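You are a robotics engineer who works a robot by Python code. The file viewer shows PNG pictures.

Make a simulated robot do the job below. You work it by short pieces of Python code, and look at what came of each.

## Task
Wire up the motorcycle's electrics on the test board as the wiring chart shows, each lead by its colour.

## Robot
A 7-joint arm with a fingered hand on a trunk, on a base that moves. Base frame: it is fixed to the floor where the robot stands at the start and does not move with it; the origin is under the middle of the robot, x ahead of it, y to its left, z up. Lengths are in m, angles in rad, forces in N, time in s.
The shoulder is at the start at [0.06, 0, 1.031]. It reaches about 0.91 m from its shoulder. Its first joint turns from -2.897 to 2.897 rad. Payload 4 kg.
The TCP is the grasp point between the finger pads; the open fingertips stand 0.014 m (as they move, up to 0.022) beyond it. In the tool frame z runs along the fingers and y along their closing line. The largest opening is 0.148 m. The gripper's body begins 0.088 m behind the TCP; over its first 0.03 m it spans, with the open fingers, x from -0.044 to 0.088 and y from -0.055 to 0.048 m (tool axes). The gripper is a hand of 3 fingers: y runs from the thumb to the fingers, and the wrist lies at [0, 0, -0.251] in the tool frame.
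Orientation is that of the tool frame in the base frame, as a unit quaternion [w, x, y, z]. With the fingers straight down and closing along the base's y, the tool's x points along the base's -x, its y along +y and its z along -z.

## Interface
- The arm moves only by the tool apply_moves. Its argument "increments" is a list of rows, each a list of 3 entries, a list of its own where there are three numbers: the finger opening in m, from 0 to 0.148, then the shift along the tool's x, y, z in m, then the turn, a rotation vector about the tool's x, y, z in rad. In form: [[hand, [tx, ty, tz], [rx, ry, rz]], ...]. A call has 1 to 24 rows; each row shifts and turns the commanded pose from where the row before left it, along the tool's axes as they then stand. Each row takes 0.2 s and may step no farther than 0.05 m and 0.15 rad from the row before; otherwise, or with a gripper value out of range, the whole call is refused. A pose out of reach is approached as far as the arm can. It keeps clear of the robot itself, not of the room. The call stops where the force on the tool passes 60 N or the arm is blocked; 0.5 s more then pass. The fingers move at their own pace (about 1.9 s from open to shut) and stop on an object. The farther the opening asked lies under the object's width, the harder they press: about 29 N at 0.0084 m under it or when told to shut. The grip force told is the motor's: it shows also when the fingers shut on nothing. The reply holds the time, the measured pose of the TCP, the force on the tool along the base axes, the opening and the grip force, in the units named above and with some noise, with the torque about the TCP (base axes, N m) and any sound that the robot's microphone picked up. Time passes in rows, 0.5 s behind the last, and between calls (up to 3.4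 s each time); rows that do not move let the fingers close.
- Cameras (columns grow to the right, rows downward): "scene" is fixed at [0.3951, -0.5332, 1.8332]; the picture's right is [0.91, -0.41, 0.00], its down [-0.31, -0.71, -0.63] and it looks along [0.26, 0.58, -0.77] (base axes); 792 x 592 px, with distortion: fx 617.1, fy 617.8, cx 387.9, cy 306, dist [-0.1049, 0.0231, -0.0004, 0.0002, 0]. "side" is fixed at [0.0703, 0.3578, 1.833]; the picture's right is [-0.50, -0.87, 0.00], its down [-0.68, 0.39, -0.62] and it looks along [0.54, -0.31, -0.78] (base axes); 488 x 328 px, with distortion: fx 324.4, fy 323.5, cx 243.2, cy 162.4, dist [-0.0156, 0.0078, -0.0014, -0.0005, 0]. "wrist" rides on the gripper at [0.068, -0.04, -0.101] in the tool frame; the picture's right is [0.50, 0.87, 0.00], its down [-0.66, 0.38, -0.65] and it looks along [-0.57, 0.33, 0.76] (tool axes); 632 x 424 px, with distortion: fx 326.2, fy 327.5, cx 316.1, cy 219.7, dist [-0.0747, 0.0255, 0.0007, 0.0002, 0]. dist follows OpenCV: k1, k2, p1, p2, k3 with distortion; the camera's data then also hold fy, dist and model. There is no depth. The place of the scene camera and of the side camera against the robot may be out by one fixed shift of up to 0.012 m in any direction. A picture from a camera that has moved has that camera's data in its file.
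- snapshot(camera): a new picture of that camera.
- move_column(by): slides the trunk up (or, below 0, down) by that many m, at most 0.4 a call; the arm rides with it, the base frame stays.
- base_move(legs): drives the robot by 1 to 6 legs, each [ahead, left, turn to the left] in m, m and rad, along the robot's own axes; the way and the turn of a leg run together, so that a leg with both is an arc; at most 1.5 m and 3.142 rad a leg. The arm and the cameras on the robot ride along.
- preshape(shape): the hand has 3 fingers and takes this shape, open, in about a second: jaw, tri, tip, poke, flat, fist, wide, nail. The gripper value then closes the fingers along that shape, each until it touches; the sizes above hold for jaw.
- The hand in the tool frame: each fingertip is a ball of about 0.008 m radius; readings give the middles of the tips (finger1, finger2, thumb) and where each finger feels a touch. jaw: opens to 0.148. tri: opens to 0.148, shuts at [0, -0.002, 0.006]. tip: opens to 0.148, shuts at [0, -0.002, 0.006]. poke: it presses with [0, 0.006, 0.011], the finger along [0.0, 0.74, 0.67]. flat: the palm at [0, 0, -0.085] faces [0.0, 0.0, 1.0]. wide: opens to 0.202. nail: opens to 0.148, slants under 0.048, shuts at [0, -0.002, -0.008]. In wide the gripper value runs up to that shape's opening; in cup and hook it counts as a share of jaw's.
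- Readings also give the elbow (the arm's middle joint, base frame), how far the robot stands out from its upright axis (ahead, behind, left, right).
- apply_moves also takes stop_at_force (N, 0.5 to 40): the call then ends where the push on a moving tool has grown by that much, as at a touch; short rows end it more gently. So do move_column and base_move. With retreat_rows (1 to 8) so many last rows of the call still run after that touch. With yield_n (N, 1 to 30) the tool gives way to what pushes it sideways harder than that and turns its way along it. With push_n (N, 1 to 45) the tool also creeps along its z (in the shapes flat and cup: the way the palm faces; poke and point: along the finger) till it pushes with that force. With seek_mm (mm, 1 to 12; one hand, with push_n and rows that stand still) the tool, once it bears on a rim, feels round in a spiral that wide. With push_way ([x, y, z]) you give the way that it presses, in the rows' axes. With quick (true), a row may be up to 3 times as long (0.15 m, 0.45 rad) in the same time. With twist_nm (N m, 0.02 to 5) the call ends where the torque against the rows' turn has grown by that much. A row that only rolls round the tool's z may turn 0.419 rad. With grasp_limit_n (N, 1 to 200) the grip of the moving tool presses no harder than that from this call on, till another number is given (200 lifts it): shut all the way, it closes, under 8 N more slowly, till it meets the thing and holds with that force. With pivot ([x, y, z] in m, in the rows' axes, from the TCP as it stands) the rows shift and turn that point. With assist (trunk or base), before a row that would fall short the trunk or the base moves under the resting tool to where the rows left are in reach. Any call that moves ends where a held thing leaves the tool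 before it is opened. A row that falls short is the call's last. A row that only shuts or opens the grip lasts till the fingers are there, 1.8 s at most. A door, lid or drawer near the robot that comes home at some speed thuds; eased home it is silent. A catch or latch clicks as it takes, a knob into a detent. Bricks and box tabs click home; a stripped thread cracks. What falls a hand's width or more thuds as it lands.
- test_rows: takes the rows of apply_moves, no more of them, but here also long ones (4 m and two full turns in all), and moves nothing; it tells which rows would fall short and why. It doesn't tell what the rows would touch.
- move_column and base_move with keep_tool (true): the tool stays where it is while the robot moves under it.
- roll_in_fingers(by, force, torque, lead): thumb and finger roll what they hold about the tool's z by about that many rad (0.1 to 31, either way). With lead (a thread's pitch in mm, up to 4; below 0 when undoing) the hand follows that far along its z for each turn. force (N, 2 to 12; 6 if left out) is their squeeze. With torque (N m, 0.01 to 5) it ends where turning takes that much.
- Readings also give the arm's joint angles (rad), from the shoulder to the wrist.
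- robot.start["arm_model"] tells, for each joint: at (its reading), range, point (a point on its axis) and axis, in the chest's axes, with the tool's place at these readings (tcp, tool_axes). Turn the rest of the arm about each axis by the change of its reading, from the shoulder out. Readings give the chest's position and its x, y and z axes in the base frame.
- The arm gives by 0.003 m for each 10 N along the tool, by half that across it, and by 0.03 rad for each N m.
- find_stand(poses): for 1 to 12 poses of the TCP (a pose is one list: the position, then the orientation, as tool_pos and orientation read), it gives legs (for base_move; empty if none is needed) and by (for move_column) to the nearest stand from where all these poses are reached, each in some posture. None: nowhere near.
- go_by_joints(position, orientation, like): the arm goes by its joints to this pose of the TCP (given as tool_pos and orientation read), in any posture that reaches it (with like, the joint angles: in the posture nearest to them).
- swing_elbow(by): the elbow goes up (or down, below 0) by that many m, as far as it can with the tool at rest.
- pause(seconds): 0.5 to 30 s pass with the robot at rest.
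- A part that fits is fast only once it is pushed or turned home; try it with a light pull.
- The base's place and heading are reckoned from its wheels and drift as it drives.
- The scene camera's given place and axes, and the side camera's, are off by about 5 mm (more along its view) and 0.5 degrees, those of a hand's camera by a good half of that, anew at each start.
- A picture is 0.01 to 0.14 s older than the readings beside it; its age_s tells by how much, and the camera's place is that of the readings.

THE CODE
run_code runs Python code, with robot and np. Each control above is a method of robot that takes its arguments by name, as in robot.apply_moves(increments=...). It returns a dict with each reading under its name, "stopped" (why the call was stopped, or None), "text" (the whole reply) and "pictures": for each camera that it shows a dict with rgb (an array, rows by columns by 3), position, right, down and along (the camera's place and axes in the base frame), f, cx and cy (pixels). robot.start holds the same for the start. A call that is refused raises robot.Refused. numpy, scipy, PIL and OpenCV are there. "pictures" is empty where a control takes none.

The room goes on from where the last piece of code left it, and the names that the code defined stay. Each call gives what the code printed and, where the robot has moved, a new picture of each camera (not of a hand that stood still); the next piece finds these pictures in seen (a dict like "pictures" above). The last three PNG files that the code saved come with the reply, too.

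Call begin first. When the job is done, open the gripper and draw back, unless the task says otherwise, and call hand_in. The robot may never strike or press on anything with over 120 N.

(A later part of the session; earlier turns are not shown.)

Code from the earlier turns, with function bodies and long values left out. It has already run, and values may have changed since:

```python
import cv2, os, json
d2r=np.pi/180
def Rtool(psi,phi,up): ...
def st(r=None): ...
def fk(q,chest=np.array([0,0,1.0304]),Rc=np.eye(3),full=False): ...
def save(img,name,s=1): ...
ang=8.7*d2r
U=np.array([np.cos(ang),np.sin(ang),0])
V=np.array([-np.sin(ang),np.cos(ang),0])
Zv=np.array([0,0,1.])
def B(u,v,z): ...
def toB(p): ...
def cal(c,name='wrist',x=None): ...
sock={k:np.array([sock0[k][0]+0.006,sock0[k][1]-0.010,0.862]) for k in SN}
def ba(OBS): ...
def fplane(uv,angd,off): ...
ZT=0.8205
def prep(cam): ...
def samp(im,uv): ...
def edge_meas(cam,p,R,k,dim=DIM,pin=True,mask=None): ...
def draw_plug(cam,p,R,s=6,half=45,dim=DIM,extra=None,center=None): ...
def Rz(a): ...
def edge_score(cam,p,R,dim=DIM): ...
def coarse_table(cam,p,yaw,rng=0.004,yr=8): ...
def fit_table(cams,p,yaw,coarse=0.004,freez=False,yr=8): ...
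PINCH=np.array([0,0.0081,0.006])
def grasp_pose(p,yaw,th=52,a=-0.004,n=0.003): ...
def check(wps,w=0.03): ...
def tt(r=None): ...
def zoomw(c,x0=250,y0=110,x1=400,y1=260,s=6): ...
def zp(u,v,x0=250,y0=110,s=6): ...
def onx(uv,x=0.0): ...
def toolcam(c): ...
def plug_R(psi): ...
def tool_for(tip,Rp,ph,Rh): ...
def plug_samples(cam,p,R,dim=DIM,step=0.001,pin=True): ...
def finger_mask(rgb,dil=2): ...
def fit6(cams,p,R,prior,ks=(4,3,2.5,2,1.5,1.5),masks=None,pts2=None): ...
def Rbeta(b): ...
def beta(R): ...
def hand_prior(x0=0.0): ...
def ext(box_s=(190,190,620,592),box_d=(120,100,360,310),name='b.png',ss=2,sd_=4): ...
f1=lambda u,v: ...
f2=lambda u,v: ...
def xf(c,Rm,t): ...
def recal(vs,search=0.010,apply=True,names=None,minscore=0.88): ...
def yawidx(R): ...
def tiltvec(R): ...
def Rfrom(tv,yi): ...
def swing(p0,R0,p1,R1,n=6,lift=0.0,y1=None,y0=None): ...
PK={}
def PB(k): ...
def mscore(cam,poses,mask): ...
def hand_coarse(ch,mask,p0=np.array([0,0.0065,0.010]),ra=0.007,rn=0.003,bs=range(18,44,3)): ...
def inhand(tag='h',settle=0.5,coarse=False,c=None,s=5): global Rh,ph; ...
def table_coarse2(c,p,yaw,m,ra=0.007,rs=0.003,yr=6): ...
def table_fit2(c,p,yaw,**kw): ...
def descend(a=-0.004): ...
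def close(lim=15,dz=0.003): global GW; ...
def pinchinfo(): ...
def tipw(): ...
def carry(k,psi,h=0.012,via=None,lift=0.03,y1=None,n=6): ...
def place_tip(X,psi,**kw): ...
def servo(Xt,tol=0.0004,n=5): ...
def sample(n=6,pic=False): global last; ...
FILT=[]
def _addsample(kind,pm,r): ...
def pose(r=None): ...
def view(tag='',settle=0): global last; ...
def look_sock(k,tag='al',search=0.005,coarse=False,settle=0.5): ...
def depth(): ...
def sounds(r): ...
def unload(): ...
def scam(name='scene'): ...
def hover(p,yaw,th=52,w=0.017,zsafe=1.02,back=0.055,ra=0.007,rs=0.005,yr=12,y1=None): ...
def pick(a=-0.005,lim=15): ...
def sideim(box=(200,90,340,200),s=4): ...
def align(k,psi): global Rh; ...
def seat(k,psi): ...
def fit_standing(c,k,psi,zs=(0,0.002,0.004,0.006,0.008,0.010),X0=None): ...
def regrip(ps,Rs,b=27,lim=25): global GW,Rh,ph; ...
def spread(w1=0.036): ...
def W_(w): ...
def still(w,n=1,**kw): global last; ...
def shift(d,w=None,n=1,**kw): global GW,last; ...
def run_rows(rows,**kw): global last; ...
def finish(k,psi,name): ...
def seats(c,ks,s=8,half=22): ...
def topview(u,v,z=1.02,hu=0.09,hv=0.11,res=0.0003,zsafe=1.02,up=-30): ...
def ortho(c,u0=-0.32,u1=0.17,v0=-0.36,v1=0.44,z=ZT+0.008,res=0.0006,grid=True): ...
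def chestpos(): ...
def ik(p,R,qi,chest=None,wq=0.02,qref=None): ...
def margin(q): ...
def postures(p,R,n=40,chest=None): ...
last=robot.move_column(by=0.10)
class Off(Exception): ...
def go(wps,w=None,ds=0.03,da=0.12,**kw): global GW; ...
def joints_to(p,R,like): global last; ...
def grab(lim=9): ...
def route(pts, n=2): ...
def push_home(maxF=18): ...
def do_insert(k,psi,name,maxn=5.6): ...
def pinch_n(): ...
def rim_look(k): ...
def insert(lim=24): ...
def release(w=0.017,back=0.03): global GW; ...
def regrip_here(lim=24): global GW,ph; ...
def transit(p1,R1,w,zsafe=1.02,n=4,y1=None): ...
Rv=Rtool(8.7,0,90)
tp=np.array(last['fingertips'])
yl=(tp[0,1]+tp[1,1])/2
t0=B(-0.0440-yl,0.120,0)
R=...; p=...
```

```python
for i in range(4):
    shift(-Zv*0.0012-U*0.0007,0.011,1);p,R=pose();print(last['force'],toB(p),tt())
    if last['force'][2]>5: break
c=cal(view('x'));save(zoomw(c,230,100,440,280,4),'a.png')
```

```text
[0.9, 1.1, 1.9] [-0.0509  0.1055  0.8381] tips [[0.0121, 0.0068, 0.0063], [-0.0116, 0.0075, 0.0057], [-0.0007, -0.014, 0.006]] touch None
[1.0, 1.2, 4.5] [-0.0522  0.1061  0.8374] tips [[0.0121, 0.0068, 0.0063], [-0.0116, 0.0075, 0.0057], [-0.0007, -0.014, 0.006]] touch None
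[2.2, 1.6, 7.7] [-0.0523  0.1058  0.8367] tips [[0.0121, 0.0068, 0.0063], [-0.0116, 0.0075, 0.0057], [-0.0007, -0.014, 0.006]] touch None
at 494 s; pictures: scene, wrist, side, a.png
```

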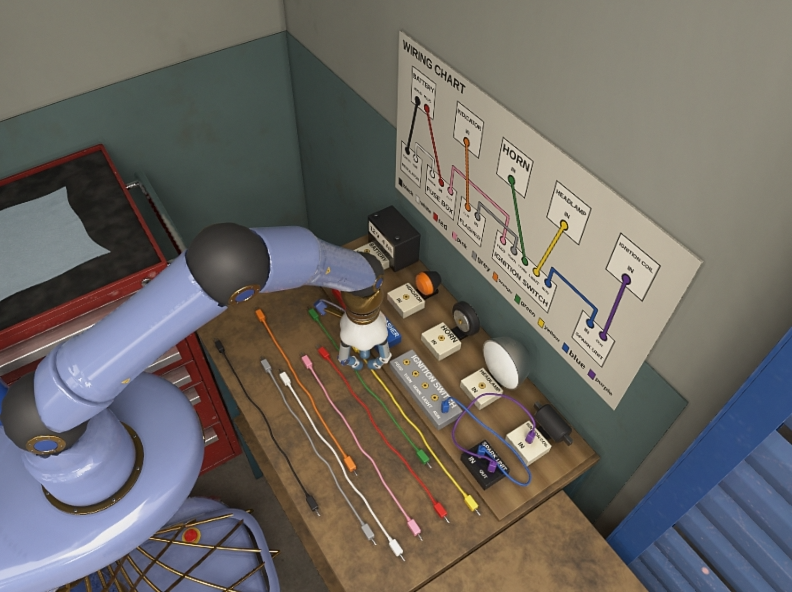

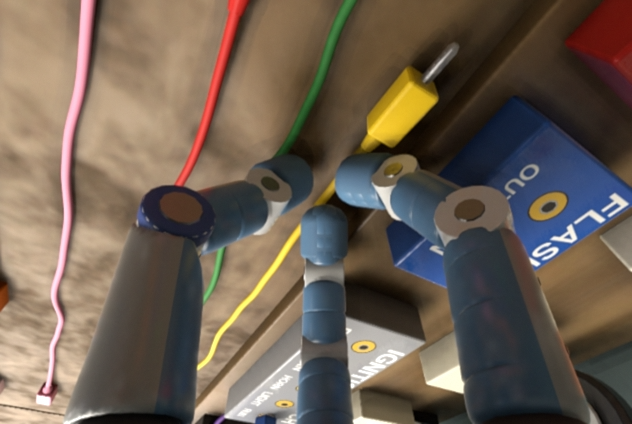

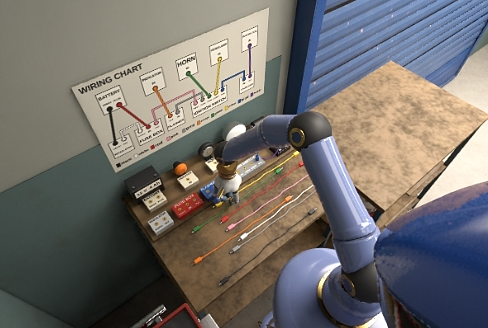

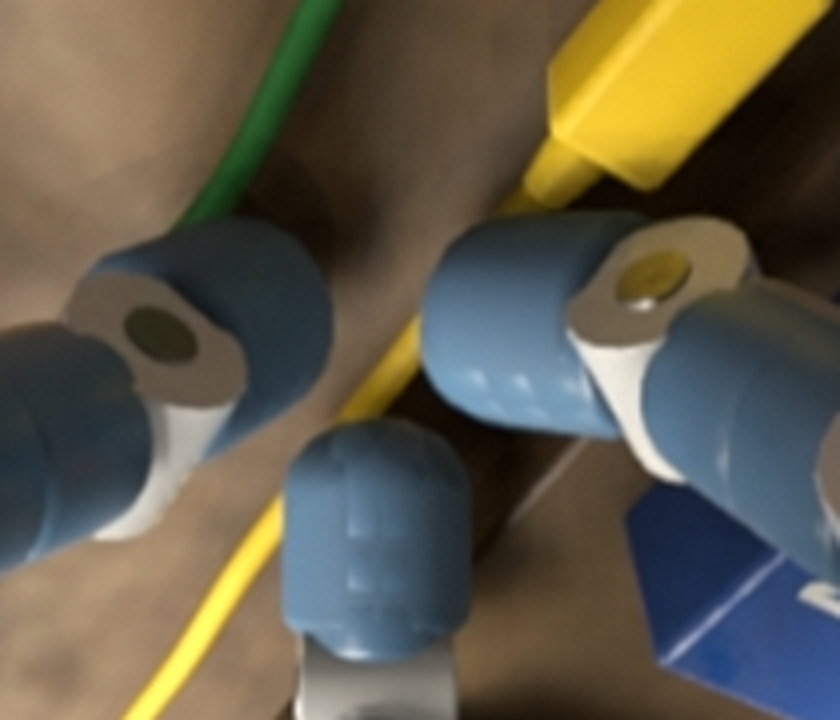

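```python
shift(Zv*0.010,0.011,2);p,R=pose();tb=toB(p+np.array(last['fingertips'])@R.T)
shift(U*(-0.0405-tb[:2,0].mean()),0.011,2)
shift(-Zv*0.014,0.011,10,stop_at_force=2.0);print(st(),tt())
p,R=pose();print('tips',toB(p+np.array(last['fingertips'])@R.T))
if p[2]<0.8372:
    shift(-U*0.012,0.011,4);print(last['force'],tt())
    shift(-U*0.016,0.018,5);print(last['force'],tt())
    c=cal(view('x'));p,R=pose();print('tips',toB(p+np.array(last['fingertips'])@R.T))
```

```text
pos [0.638, 0.0854, 0.8353] F [-1.2, 0.0, 0.5] w 0.0112 ff 0.0 q [ 0.11  0.92  0.42  1.61 -0.51  0.72  0.39] col 1.1291 stop stopped in row 8: the force on the tool changed by as much as was asked; the commanded pose now lies on the row's line, as far along as the tool got tips [[0.0107, 0.0059, 0.0059], [-0.0113, 0.0064, 0.0052], [-0.0003, -0.0135, 0.0063]] touch [[0.018, 0.0161, 0.0031], [-0.018, 0.0161, 0.0022], None]
tips [[-0.0409  0.1162  0.8295]
 [-0.0403  0.0942  0.8303]
 [-0.0602  0.1051  0.8292]]
[-0.1, -0.4, 0.3] tips [[0.012, 0.007, 0.0057], [-0.0118, 0.0073, 0.0058], [-0.0003, -0.0135, 0.0063]] touch None
[0.4, 0.9, 0.3] tips [[0.0148, 0.0094, 0.0063], [-0.0155, 0.009, 0.0057], [-0.0003, -0.0168, 0.0062]] touch None
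tips [[-0.0644  0.1207  0.8302]
 [-0.0647  0.0904  0.8308]
 [-0.0905  0.1055  0.8303]]
at 500 s; pictures: scene, wrist, side
```

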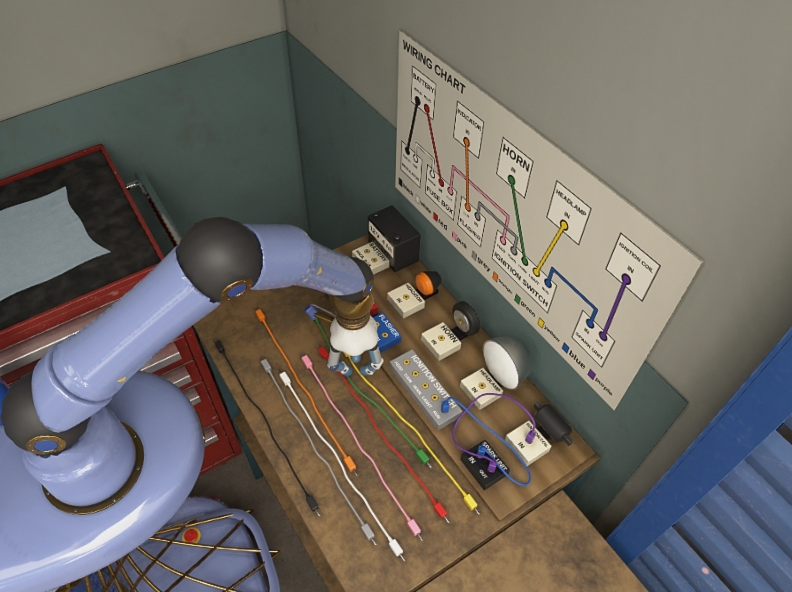

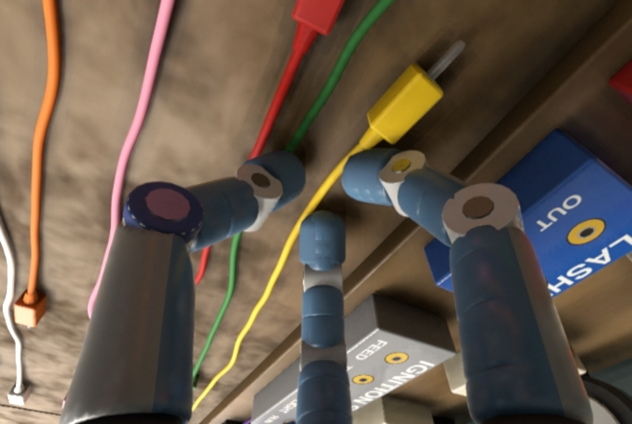

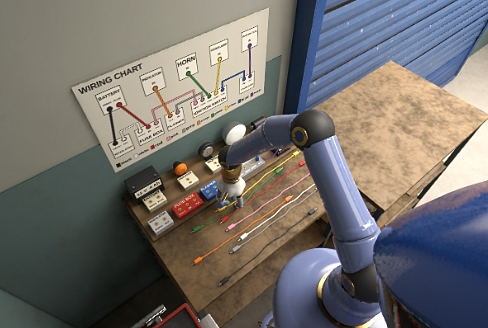

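```python
shift(Zv*0.07-V*0.01,0.018,5);still(0.07,4);GW=0.07
c=cal(view('x',0.5));save(ortho(c,-0.13,-0.01,0.06,0.22,z=ZT+0.004,res=0.00025),'a.png')
p1,y1,e,n=table_fit2(c,B(-0.066,0.150,ZT+0.006),ang+80*d2r,ra=0.007,rs=0.007,yr=12);print(toB(p1),y1/d2r,e,n);save(draw_plug(c,p1,Rz(y1),4,45),'b.png')
```

```text
[-0.0674  0.1501  0.8265] 94.26256839080861 0.3242213546848623 131
at 503 s; pictures: scene, wrist, side, a.png, b.png
```

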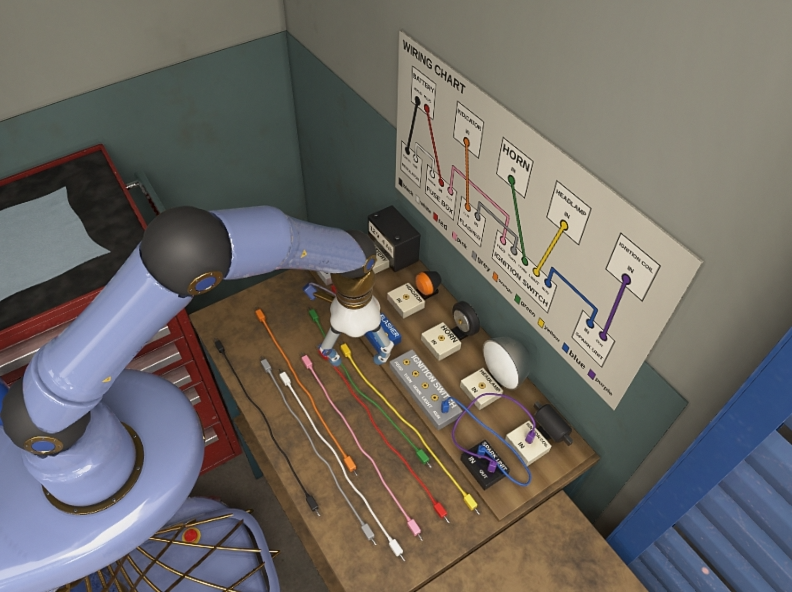

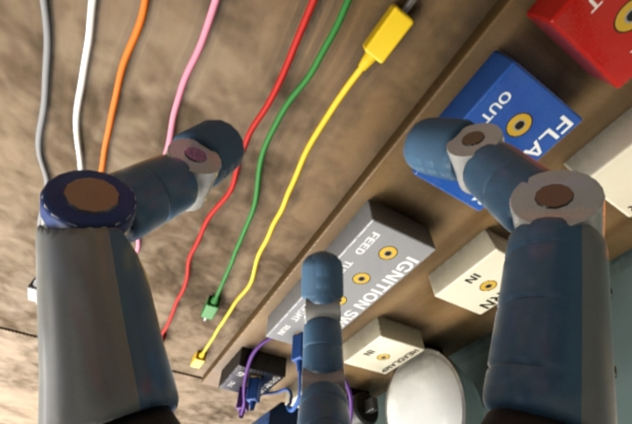

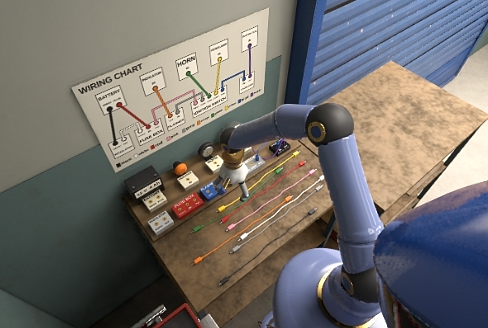

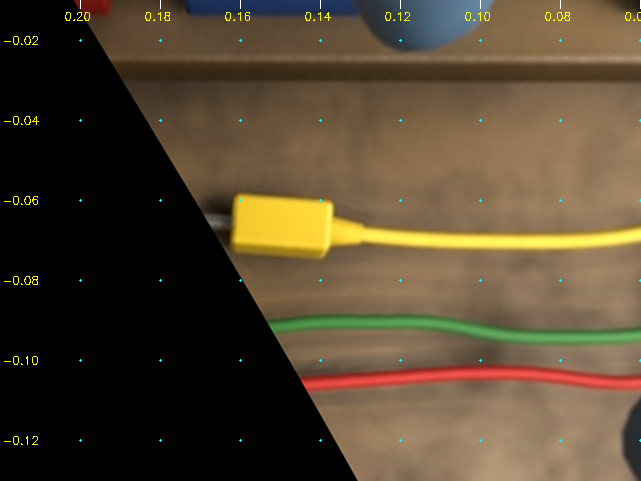

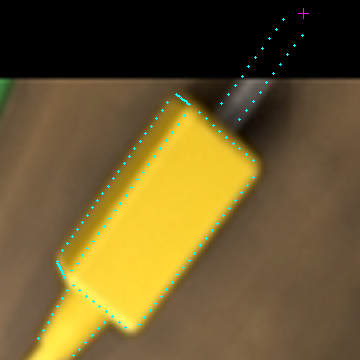

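```python
YL=(p1.copy(),y1)
transit(B(-0.047,-0.183,0.90),Rv,0.011,zsafe=0.97)
still(0.011,2);c=cal(view('x',0.5));tp=np.array(last['fingertips']);p,R=pose();tb=toB(p+tp@R.T);print(tb)
save(ortho(c,-0.11,0.0,-0.2,-0.08,z=ZT+0.002,res=0.00025),'b.png')
go([(p+U*(-0.0405-tb[:2,0].mean())+Zv*(0.852-p[2]),Rv)],0.011,ds=0.012,stop_at_force=3)
p,R=pose();tb=toB(p+tp@R.T);shift(U*(-0.0405-tb[:2,0].mean()),0.011,1)
shift(-Zv*0.021,0.011,12,stop_at_force=2.0);print(st(),tt())
p,R=pose();print('tips',toB(p+np.array(last['fingertips'])@R.T))
if p[2]<0.8372:
    shift(-U*0.014,0.011,4);print(last['force'],tt())
    shift(-U*0.016,0.011,5);print(last['force'],tt())
    shift(Zv*0.04-U*0.01,0.011,4)
```

```text
[[-0.0414 -0.1709  0.8926]
 [-0.0418 -0.1934  0.893 ]
 [-0.0614 -0.1824  0.8924]]
pos [0.6811, -0.1994, 0.8342] F [-1.8, 0.4, 1.1] w 0.0109 ff 0.0 q [ 0.58  1.08  0.42  1.25 -0.46  0.91 -0.22] col 1.1278 stop stopped in row 12: the force on the tool changed by as much as was asked; the commanded pose now lies on the row's line, as far along as the tool got tips [[0.0112, 0.0063, 0.0059], [-0.0109, 0.0058, 0.0062], [0.0, -0.0135, 0.006]] touch [None, [-0.0185, 0.0167, 0.0035], None]
tips [[-0.0405 -0.1713  0.8297]
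 [-0.0411 -0.1934  0.8294]
 [-0.0604 -0.1825  0.8295]]
[0.1, 0.5, 0.7] tips [[0.0109, 0.0074, 0.0057], [-0.012, 0.007, 0.0058], [0.0, -0.0135, 0.006]] touch [None, [-0.0118, 0.0026, 0.015], None]
[0.5, 0.6, 1.0] tips [[0.0109, 0.0074, 0.0057], [-0.0118, 0.0061, 0.0046], [0.0, -0.0135, 0.006]] touch [None, None, [-0.0004, -0.0156, 0.0152]]
at 517 s; pictures: scene, wrist, side, b.png
```

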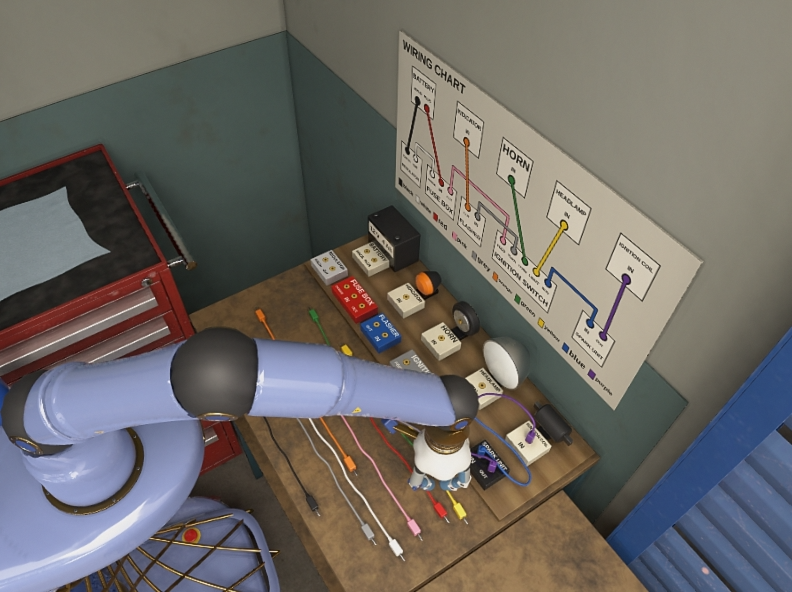

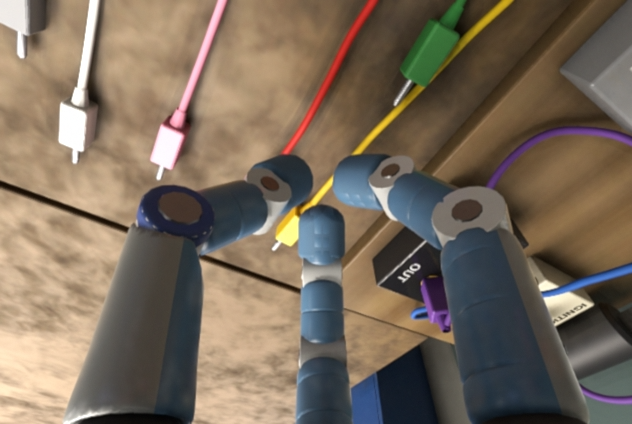

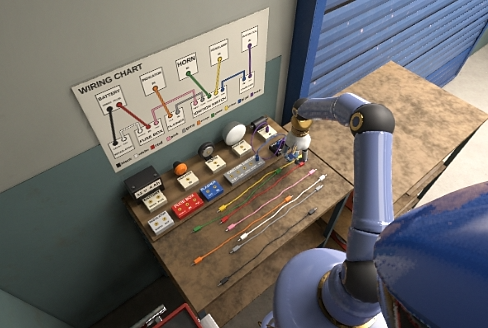

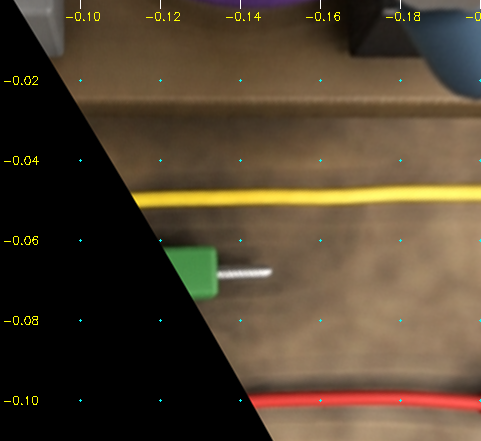

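```python
transit(B(-0.09,-0.20,0.95),Rtool(9,35,10),0.12,zsafe=0.96)
c=cal(view('top',0.8));save(ortho(c,-0.17,-0.0,-0.29,-0.08,res=0.00028),'a.png')
p1,y1,e,n=table_fit2(c,B(-0.077,-0.230,ZT+0.006),ang-np.pi/2,ra=0.007,rs=0.007,yr=12);print(toB(p1),y1/d2r,e,n)
```

```text
[-0.0749 -0.237   0.8265] -86.78524278533855 0.3553250509793888 149
at 521 s; pictures: scene, wrist, side, a.png
```

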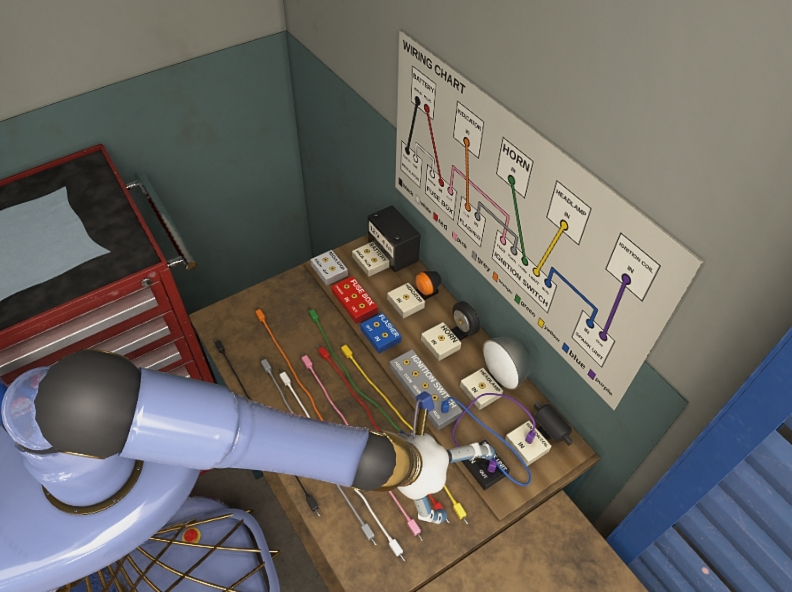

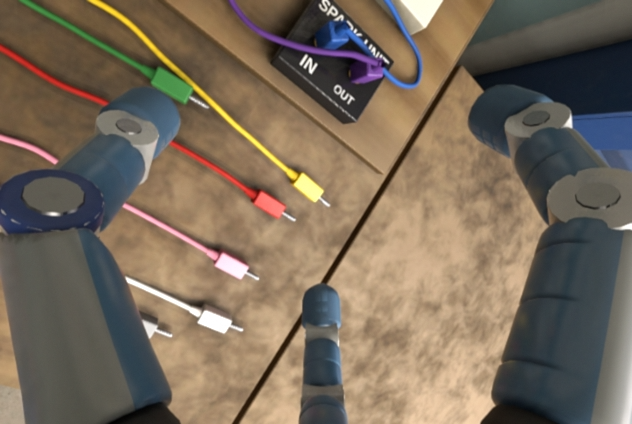

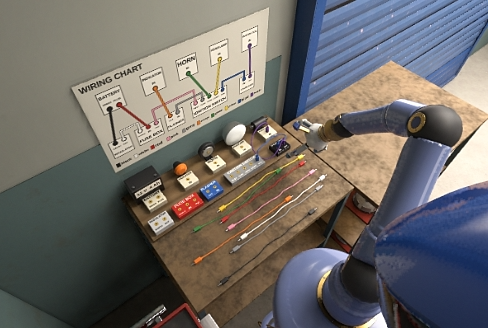

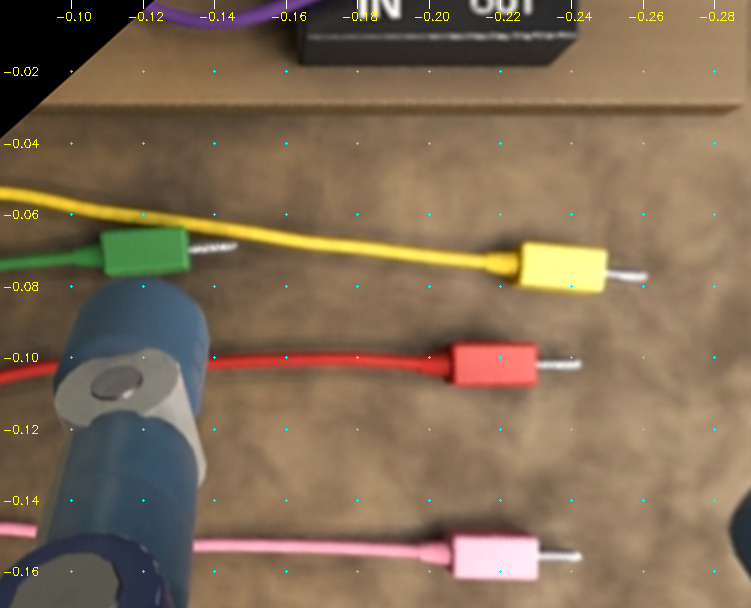

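```python
YR=(p1.copy(),y1)
def sweep(u,v,du,dv,R=None,zsafe=0.93,w=0.0):
    R=Rv if R is None else R
    transit(B(u,v,0.875),R,0.008,zsafe=zsafe)
    still(w,4,grasp_limit_n=10)
    go([(B(u,v,0.851),R)],w,ds=0.012,stop_at_force=3)
    if last['stopped']: return
    shift(-Zv*0.02,w,10,stop_at_force=2.0);print(st(),tt());p,_=pose()
    if p[2]>0.8378: print('not down');return
    shift(Zv*0.0005,w,1)
    shift(U*du+V*dv,w,max(3,int(np.hypot(du,dv)/0.004)),stop_at_force=4);print(last['force'],last['stopped'])
    shift(-(U*du+V*dv)/np.hypot(du,dv)*0.003+Zv*0.04,w,4)
sweep(-0.086,-0.188,-0.028,0)
im=hover(*YR,th=50,zsafe=0.93)
if im is not None: save(im,'a.png')
```

```text
pos [0.6437, -0.2113, 0.8344] F [0.3, -0.3, 0.1] w 0.0000 ff 9.5 q [ 0.63  0.99  0.38  1.43 -0.44  0.81 -0.26] col 1.1251 stop stopped in row 9: the force on the tool changed by as much as was asked; the commanded pose now lies on the row's line, as far along as the tool got tips [[0.0069, 0.0029, 0.0064], [-0.0063, 0.0029, 0.0063], [0.0, -0.0069, 0.006]] touch None
[0.2, -0.6, -0.8] None
pos [0.6613, -0.212, 0.8741] F [-0.14, 0.26, 0.01] w 0.0169 ff 0.1 q [ 0.16  1.    0.18  1.56 -1.32  1.07 -0.71] col 1.1249 stop None
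fit [-0.0747 -0.2343  0.8265] yaw -86.1 e 0.28 n 134 shift [-0.2493  2.6953 -0.003 ]
at 537 s; pictures: scene, wrist, side, a.png
```

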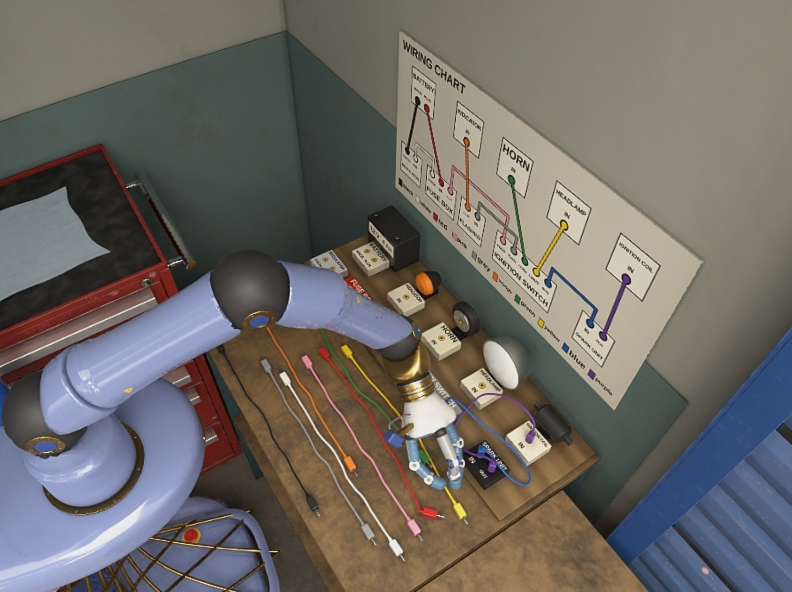

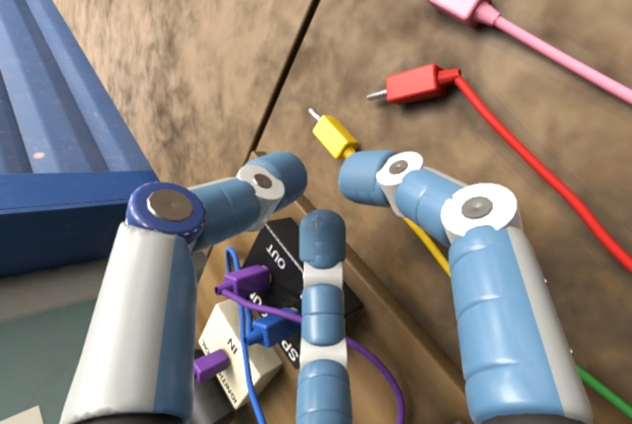

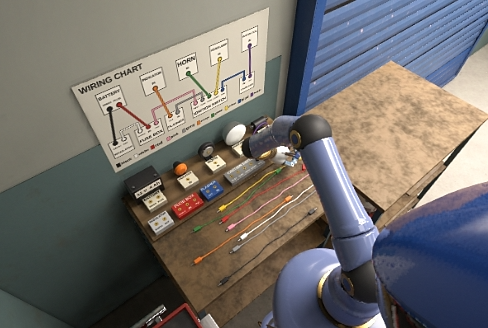

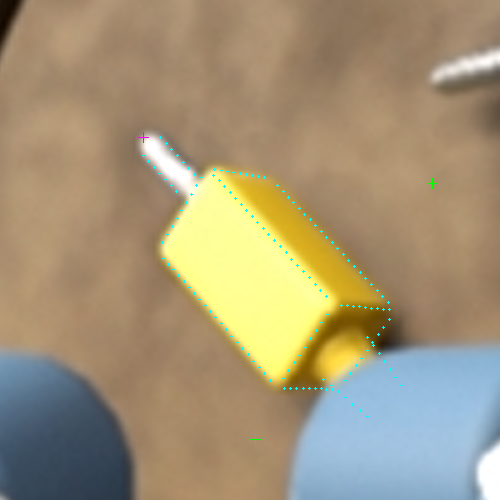

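```python
def _addsample(kind,pm,r):
    ch=np.array(r['chest position'])
    pf,Rf=fk(r['joint angles'],chest=np.array([0,0,ch[2]]))
    FILT[:]=[f for f in FILT if np.linalg.norm(f[2]-pf)<0.07 and np.linalg.norm(f[3]-np.array(r['joint angles']))<0.45 and np.linalg.norm(f[4]-ch)<0.004][-14:]
    prev=[f for f in FILT if f[0]==kind]
    if not prev or np.linalg.norm(prev[-1][1]-pm)>0.00025: FILT.append((kind,pm,pf,np.array(r['joint angles']),ch))
    return pf+np.mean([f[1]-f[2] for f in FILT],0)
FILT.clear()
def pick(a=-0.0055,lim=9):
    im,e=descend(a=a);ims=[im];ok=False
    if e[2]<0.0045 and abs(e[1])<0.0022:
        ims.append(grab(lim));ok=2<pinch_n()<5.8
    else: print('NOT CLOSED')
    return ok,ims
ok,ims=pick()
K,PSI='head',-8
if ok and route([(B(-0.085,-0.20,0.90),60,0.5),(B(-0.07,-0.10,0.93),30,1),(B(0.02,-0.045,0.93),5,1),(sock[K]+Zv*0.04+V*0.012-U*0.005,PSI,1)]):
    c,im=inhand(coarse=True,settle=0);pinchinfo();ims.append(im)
save(np.hstack(ims),'a.png')
```

```text
refit shift(plug frame) [ 1.29    0.1668 -0.0036] yaw -86.8 e 0.21 n 91
pos [0.6622, -0.2518, 0.8403] F [-2.5, -0.5, 0.6] w 0.0175 ff 0.0 q [ 0.21  1.08  0.15  1.52 -1.4   1.   -0.68] col 1.1285 stop stopped in row 6: the force on the tool changed by as much as was asked; the commanded pose now lies on the row's line, as far along as the tool got tips [[0.0138, 0.0087, 0.006], [-0.0138, 0.0082, 0.0055], [-0.0002, -0.0155, 0.0059]] touch [None, [-0.05, 0.0236, -0.0405], None]
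pinch in plug frame [-5.1643 -0.5736  3.7472]
pos [0.6642, -0.251, 0.8393] F [-0.1, -0.56, -0.17] w 0.0065 ff 9.2 q [ 0.21  1.09  0.15  1.51 -1.4   1.   -0.68] col 1.1285 stop None tips [[0.0124, 0.0047, 0.0054], [-0.0106, 0.005, 0.0051], [-0.0003, -0.0037, 0.0021]] touch [[0.0059, 0.0052, 0.0051], [-0.0068, 0.0034, 0.0056], [0.0006, 0.0005, 0.0074]]
pos [0.6637, -0.2513, 0.8679] F [0.2, 0.6, -1.2] w 0.0073 ff 8.8 q [ 0.22  1.01  0.16  1.55 -1.37  1.01 -0.73] col 1.1285 stop None
inhand [0.0005 0.0053 0.012 ] beta 32.9 [-0.0047  0.0174] e 0.20 n 70 tipT [ 0.0004 -0.0088  0.0338] tipB [-0.0765 -0.2619  0.8537] axis [-0.0803 -0.9897]
pinch a,s,n [-5.4108 -0.3147  4.0902] thumb [-3.4069  1.0303 12.9581]
pos [0.7906, -0.0562, 0.9285] F [-0.3, -0.4, 0.0] w 0.0060 ff 8.7 q [ 0.03  0.78 -0.06  1.58  0.01  0.2   0.08] col 1.1287 stop None
inhand [0.     0.0068 0.0135] beta 30.2 [-0.0001  0.0023] e 0.21 n 72 tipT [ 0.     -0.0063  0.0359] tipB [ 0.0951 -0.0612  0.8952] axis [ 0.0508 -0.0076]
pinch a,s,n [-6.4087  0.0013  5.4125] thumb [-2.0732  0.0701 13.6497]
at 554 s; pictures: scene, wrist, side, a.png
```

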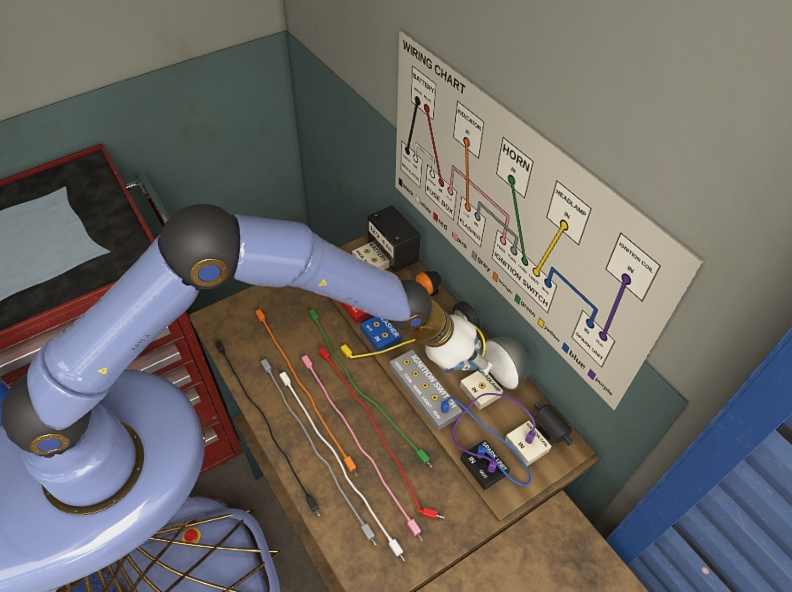

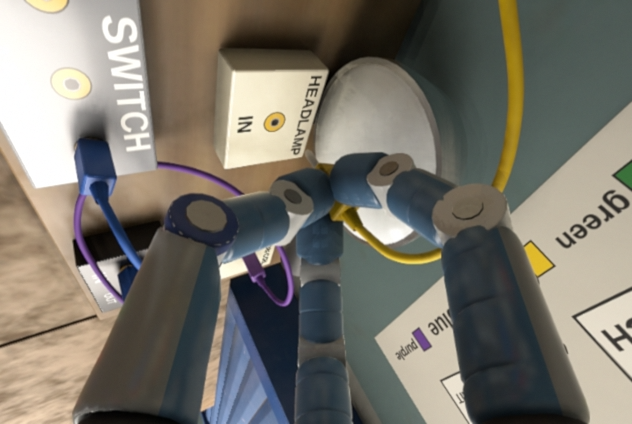

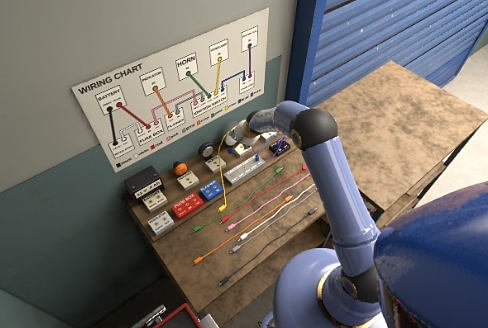

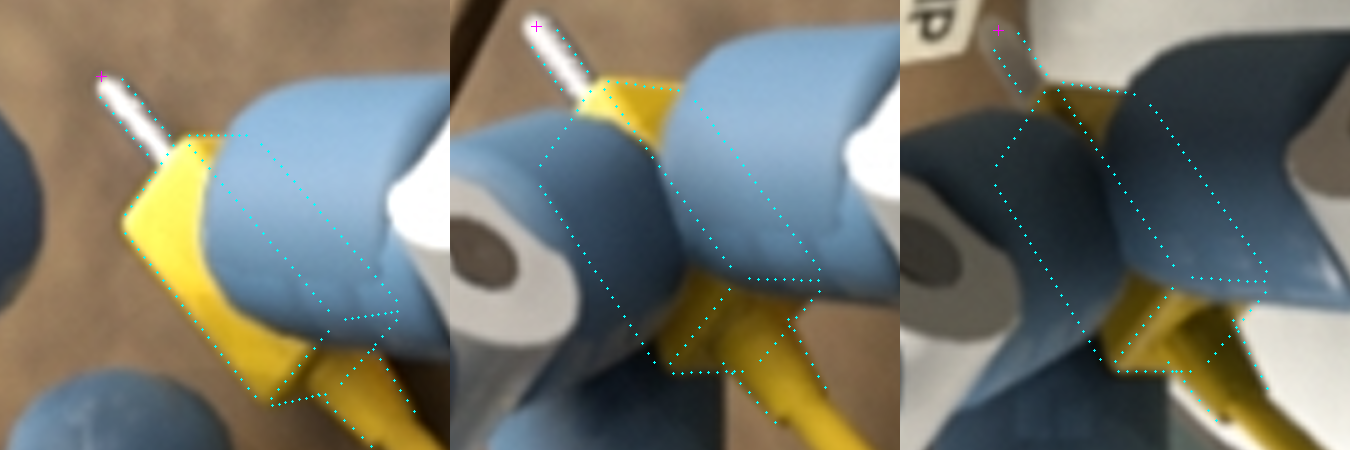

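```python
def do_insert(k,psi,name):
    ok,ims=align(k,psi);pinchinfo();ims=ims[-2:]
    if ok:
        im=finish(k,psi,name)
        if im is not None: ims.append(cv2.resize(im,(360,360)))
    else: print('NOT INSERTED')
    if ims: save(np.hstack(ims),'a.png')
SOFF=U*0.001
do_insert(K,PSI,'yellow')
```

```text
inhand [0.0001 0.0067 0.0133] beta 30.2 [0.0008 0.0099] e 0.20 n 70 tipT [ 0.0001 -0.0064  0.0358] tipB [ 0.095  -0.0611  0.8953] axis [ 0.0513 -0.0068]
inhand [0.0004 0.0061 0.0124] beta 30.1 [-0.0022 -0.0196] e 0.24 n 72 tipT [ 0.0004 -0.0069  0.0349] tipB [ 0.0959 -0.0717  0.8655] axis [-0.0028 -0.0105]
   socket seen at offset [ 1.6 -0. ] score 0.92 tip-socket (u,v,z) mm [-2.2871  1.0575 11.8055] 5
inhand [0.0004 0.0061 0.0125] beta 30.3 [ 0.0022 -0.0005] e 0.22 n 72 tipT [ 0.0005 -0.007   0.0349] tipB [ 0.098  -0.0739  0.8597] axis [-0.0064 -0.005 ]
   socket seen at offset [ 1. -0.] score 0.90 tip-socket (u,v,z) mm [ 0.3547 -1.1139  5.9774] 7
inhand [0.0004 0.0061 0.0125] beta 30.7 [ 0.0069 -0.0026] e 0.23 n 72 tipT [ 0.0006 -0.0071  0.0349] tipB [ 0.0981 -0.0723  0.8585] axis [-0.0108  0.0019]
   socket seen at offset [ 1.2 -0.4] score 0.85 tip-socket (u,v,z) mm [0.2176 0.8826 4.7498] 9
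inhand [0.0004 0.0061 0.0125] beta 30.4 [ 0.0041 -0.0006] e 0.21 n 73 tipT [ 0.0005 -0.007   0.0349] tipB [ 0.0977 -0.0744  0.8575] axis [-0.0061 -0.0018]
   socket seen at offset [ 1.2 -1.8] score 0.81 tip-socket (u,v,z) mm [-0.1577  0.1632  3.7472] 11
pinch a,s,n [-5.4021 -0.4089  4.5941] thumb [-1.5039  0.4022 12.6245]
enter [-0.6, -0.5, 1.8] depth 3.7 None
   [0.6, 1.4, 4.8] 0.0074 depth 4.9
   [-2.4, 1.1, 5.4] 0.0071 depth 7.9 [] 
   [-1.7, -0.1, 7.1] 0.0071 depth 9.1 [] 
   [-2.9, 1.2, 9.2] 0.0071 depth 10.0 [] 
   [-2.9, 1.3, 13.0] 0.0072 depth 11.9 [] 
   [-2.1, 0.3, 9.9] 0.0071 depth 16.3 ['heard: snap'] 
  home [-3.3, 1.3, 10.5] depth 15.3 []
pull [-1.4, 2.8, -0.9] depth 12.9 []
open [0.3, 0.6, 1.0] 0.0151 [[0.0067, 0.0081, 0.0057], None, None] []
clear [-0.2, -0.7, 1.5] None
seated plug offset [ 1.14   -0.2062 11.946 ] e 0.39 n 127
at 573 s; pictures: scene, wrist, side, a.png
```

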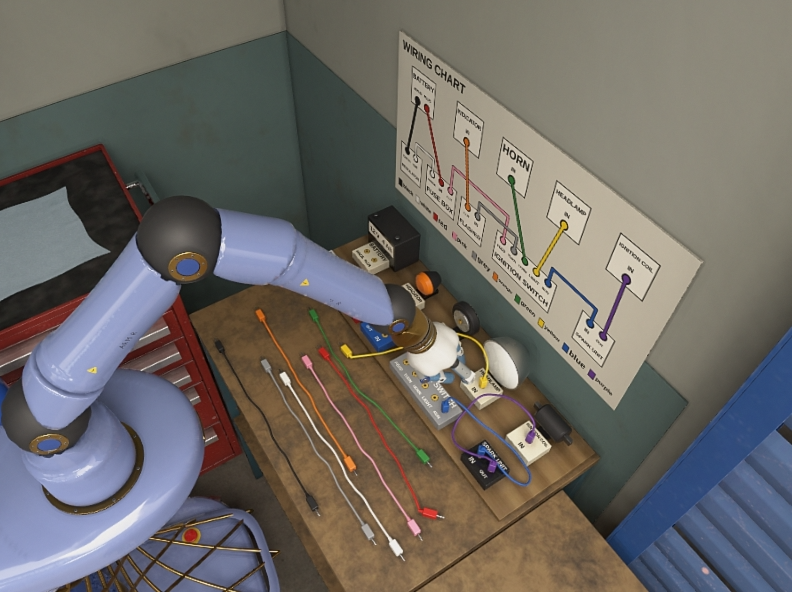

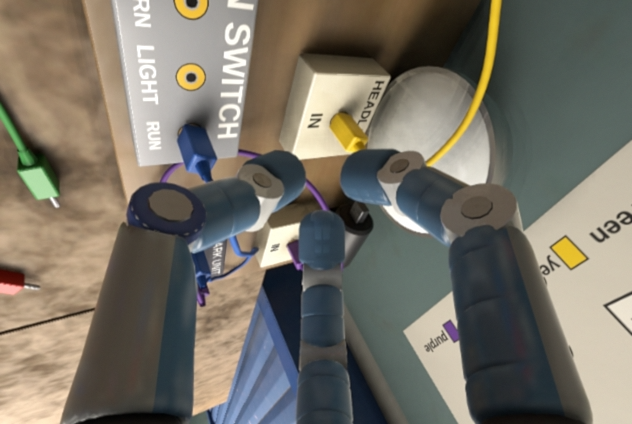

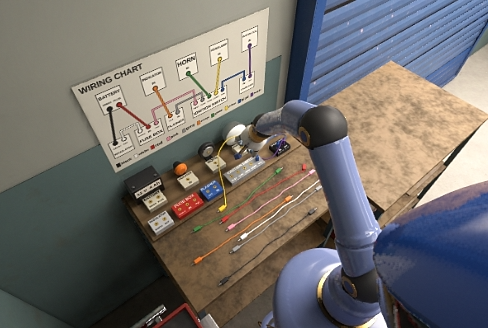

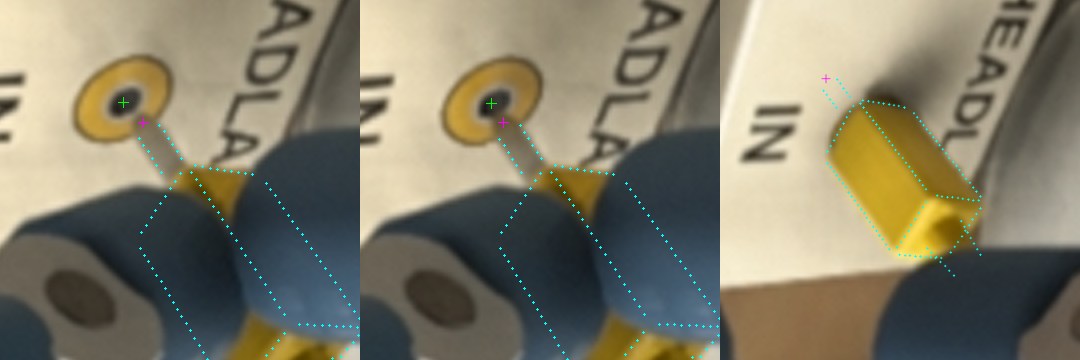

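```python
im=hover(YL[0],YL[1],th=48,zsafe=1.0,yr=15)
if im is not None: save(im,'a.png')
```

```text
pos [0.6136, 0.0819, 0.8762] F [-0.35, -0.16, 0.13] w 0.0166 ff 0.1 q [0.32 0.95 0.16 1.63 0.81 1.02 0.69] col 1.1289 stop None
fit [-0.0679  0.1483  0.8265] yaw 102.4 e 0.33 n 136 shift [-0.248  -1.8436  0.0161]
at 578 s; pictures: scene, wrist, side, a.png
```

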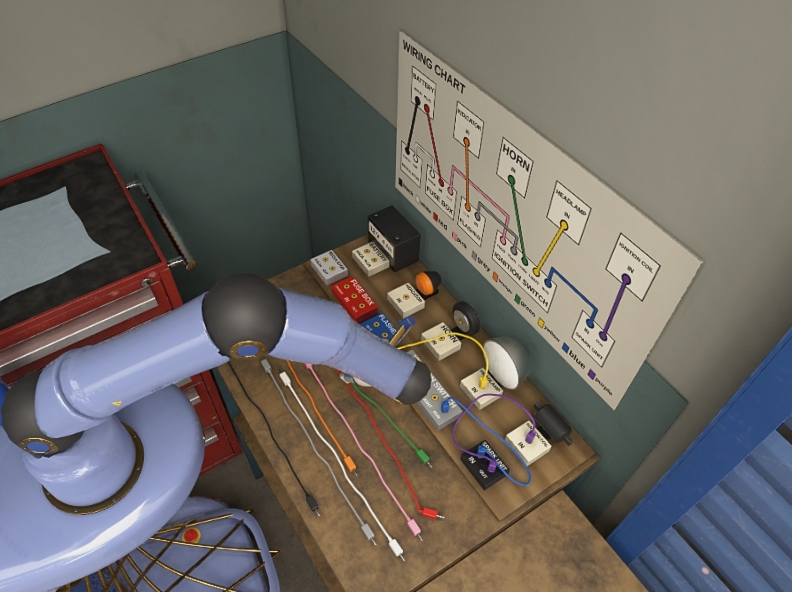

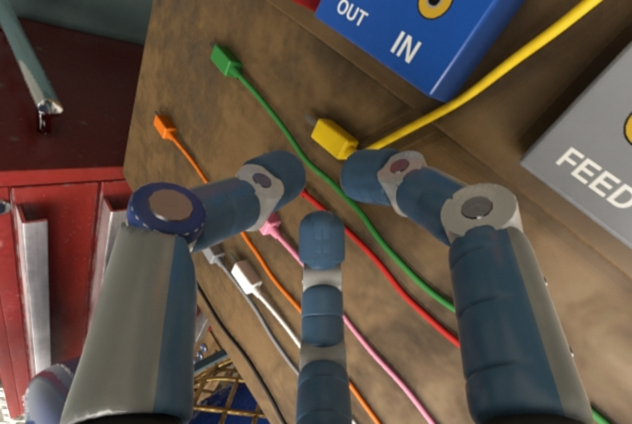

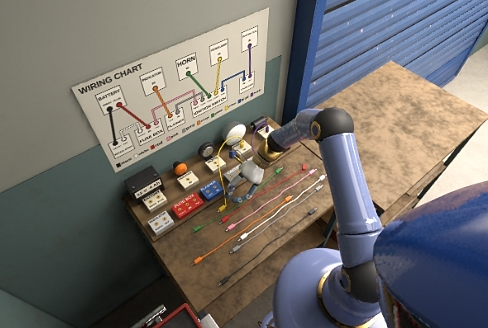

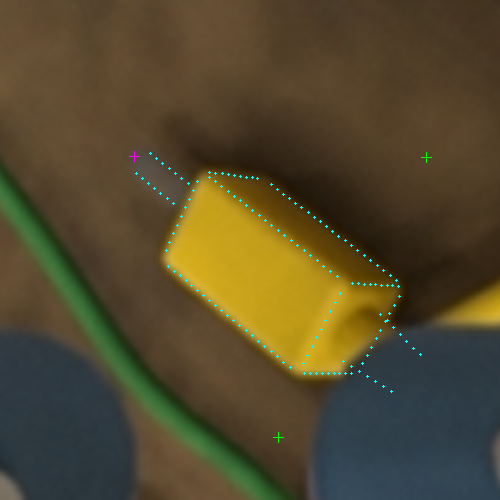

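```python
def descend(a=-0.0055,dyaw=0.0):
    p,yaw,th,w=PK['p'],PK['yaw'],PK['th'],PK['w']
    g,Rg=grasp_pose(p,yaw+dyaw*d2r,th,a)
    go([(g+Zv*0.020,Rg)],w,ds=0.012);go([(g+Zv*0.013,Rg)],w,ds=0.012,stop_at_force=4)
    c=cal(view('mid',0.5))
    p1,y1,e,n=table_fit2(c,p,yaw,yr=9);print('refit shift(plug frame)',Rz(yaw).T@(p1-p)*1000,'yaw %.1f e %.2f n %d'%(y1/d2r,e,n))
    im=draw_plug(c,p1,Rz(y1),4,45)
    if n>45 and e<0.4: p,yaw=p1,(y1+np.angle(np.exp(1j*(yaw-y1)))/2);PK.update(p=p,yaw=yaw)
    else: print('refit not used')
    g,Rg=grasp_pose(p,yaw+dyaw*d2r,th,a)
    go([(g+Zv*0.008,Rg)],w,ds=0.006,stop_at_force=4)
    pt,R=pose();d=g-Zv*0.004-pt
    shift(d,w,8,stop_at_force=2.0)
    pt,R=pose();print(st(),tt());e=Rz(yaw).T@(pt+R@PINCH-p);print('pinch in plug frame',e*1000)
    return im,e
im,e=descend(dyaw=-7);save(im,'a.png')
```

```text
refit shift(plug frame) [-0.0989  0.8685  0.0032] yaw 101.7 e 0.20 n 92
pos [0.6114, 0.1196, 0.8402] F [-0.6, 0.3, 0.8] w 0.0165 ff 0.0 q [0.27 1.03 0.2  1.62 0.84 0.94 0.66] col 1.1289 stop stopped in row 7: the force on the tool changed by as much as was asked; the commanded pose now lies on the row's line, as far along as the tool got tips [[0.0144, 0.0081, 0.0057], [-0.0143, 0.008, 0.0059], [0.0002, -0.0171, 0.0062]] touch None
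pinch in plug frame [-6.0265  0.7128  3.6259]
at 583 s; pictures: scene, wrist, side, a.png
```

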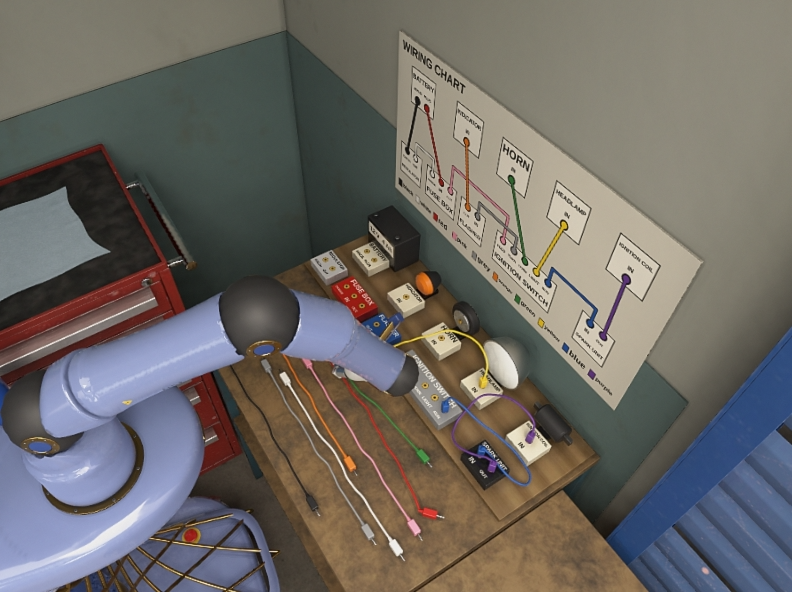

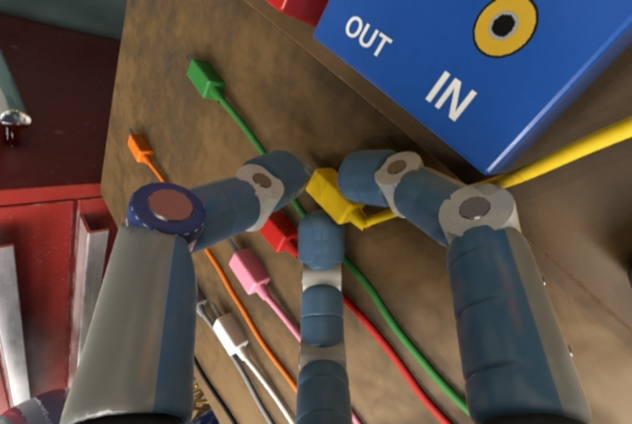

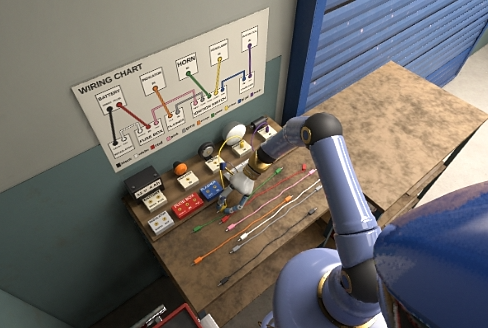

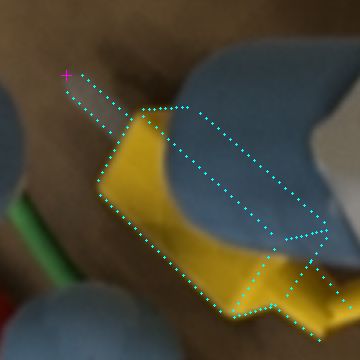

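```python
im0=grab()
K,PSI='sw_light',-36
if 2<pinch_n()<5.9 and route([(B(-0.11,0.10,0.90),-55,0.6),(B(-0.17,-0.04,0.93),-36,1),(B(-0.17,-0.20,0.92),-30,1),(B(-0.10,-0.13,0.90),-36,1),(sock[K]+Zv*0.03-U*0.025+V*0.005,PSI,1)]):
    c,im=inhand(coarse=True,settle=0);pinchinfo();save(np.hstack([im0,im]),'a.png')
```

```text
pos [0.6102, 0.1187, 0.838] F [-0.57, 0.18, 3.94] w 0.0021 ff 8.5 q [0.27 1.04 0.2  1.62 0.84 0.94 0.66] col 1.129 stop None tips [[0.0117, 0.0055, 0.0051], [-0.0113, 0.005, 0.0059], [0.0001, -0.0045, 0.0051]] touch [[0.0061, 0.0049, 0.0054], [-0.0067, 0.0035, 0.006], [0.0002, 0.0001, 0.0096]]
pos [0.6109, 0.119, 0.8667] F [0.7, -0.7, -0.2] w 0.0020 ff 8.5 q [0.27 0.97 0.2  1.65 0.83 0.96 0.7 ] col 1.1289 stop None
inhand [0.0001 0.0051 0.0106] beta 37.5 [-0.0454  0.0057] e 0.35 n 76 tipT [-0.0011 -0.0107  0.0312] tipB [-0.0696  0.1748  0.8537] axis [0.0117 0.9971]
pinch a,s,n [-4.132   0.0554  2.9959] thumb [0.1137 0.4012 9.6455]
pos [0.6825, -0.047, 0.9144] F [0.5, -0.2, 0.0] w 0.0017 ff 9.0 q [-0.66  0.77 -0.68  1.99 -0.62  0.06  1.48] col 1.1289 stop None
inhand [-0.0003  0.0083  0.013 ] beta 45.9 [ 0.0389 -0.0174] e 0.36 n 61 tipT [ 0.0007 -0.0103  0.0311] tipB [-0.0165 -0.0396  0.884 ] axis [-0.0735  0.1285]
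pinch a,s,n [-1.7685 -0.7156 10.2879] thumb [-1.7056 -0.6958 12.1615]
at 596 s; pictures: scene, wrist, side, a.png
```

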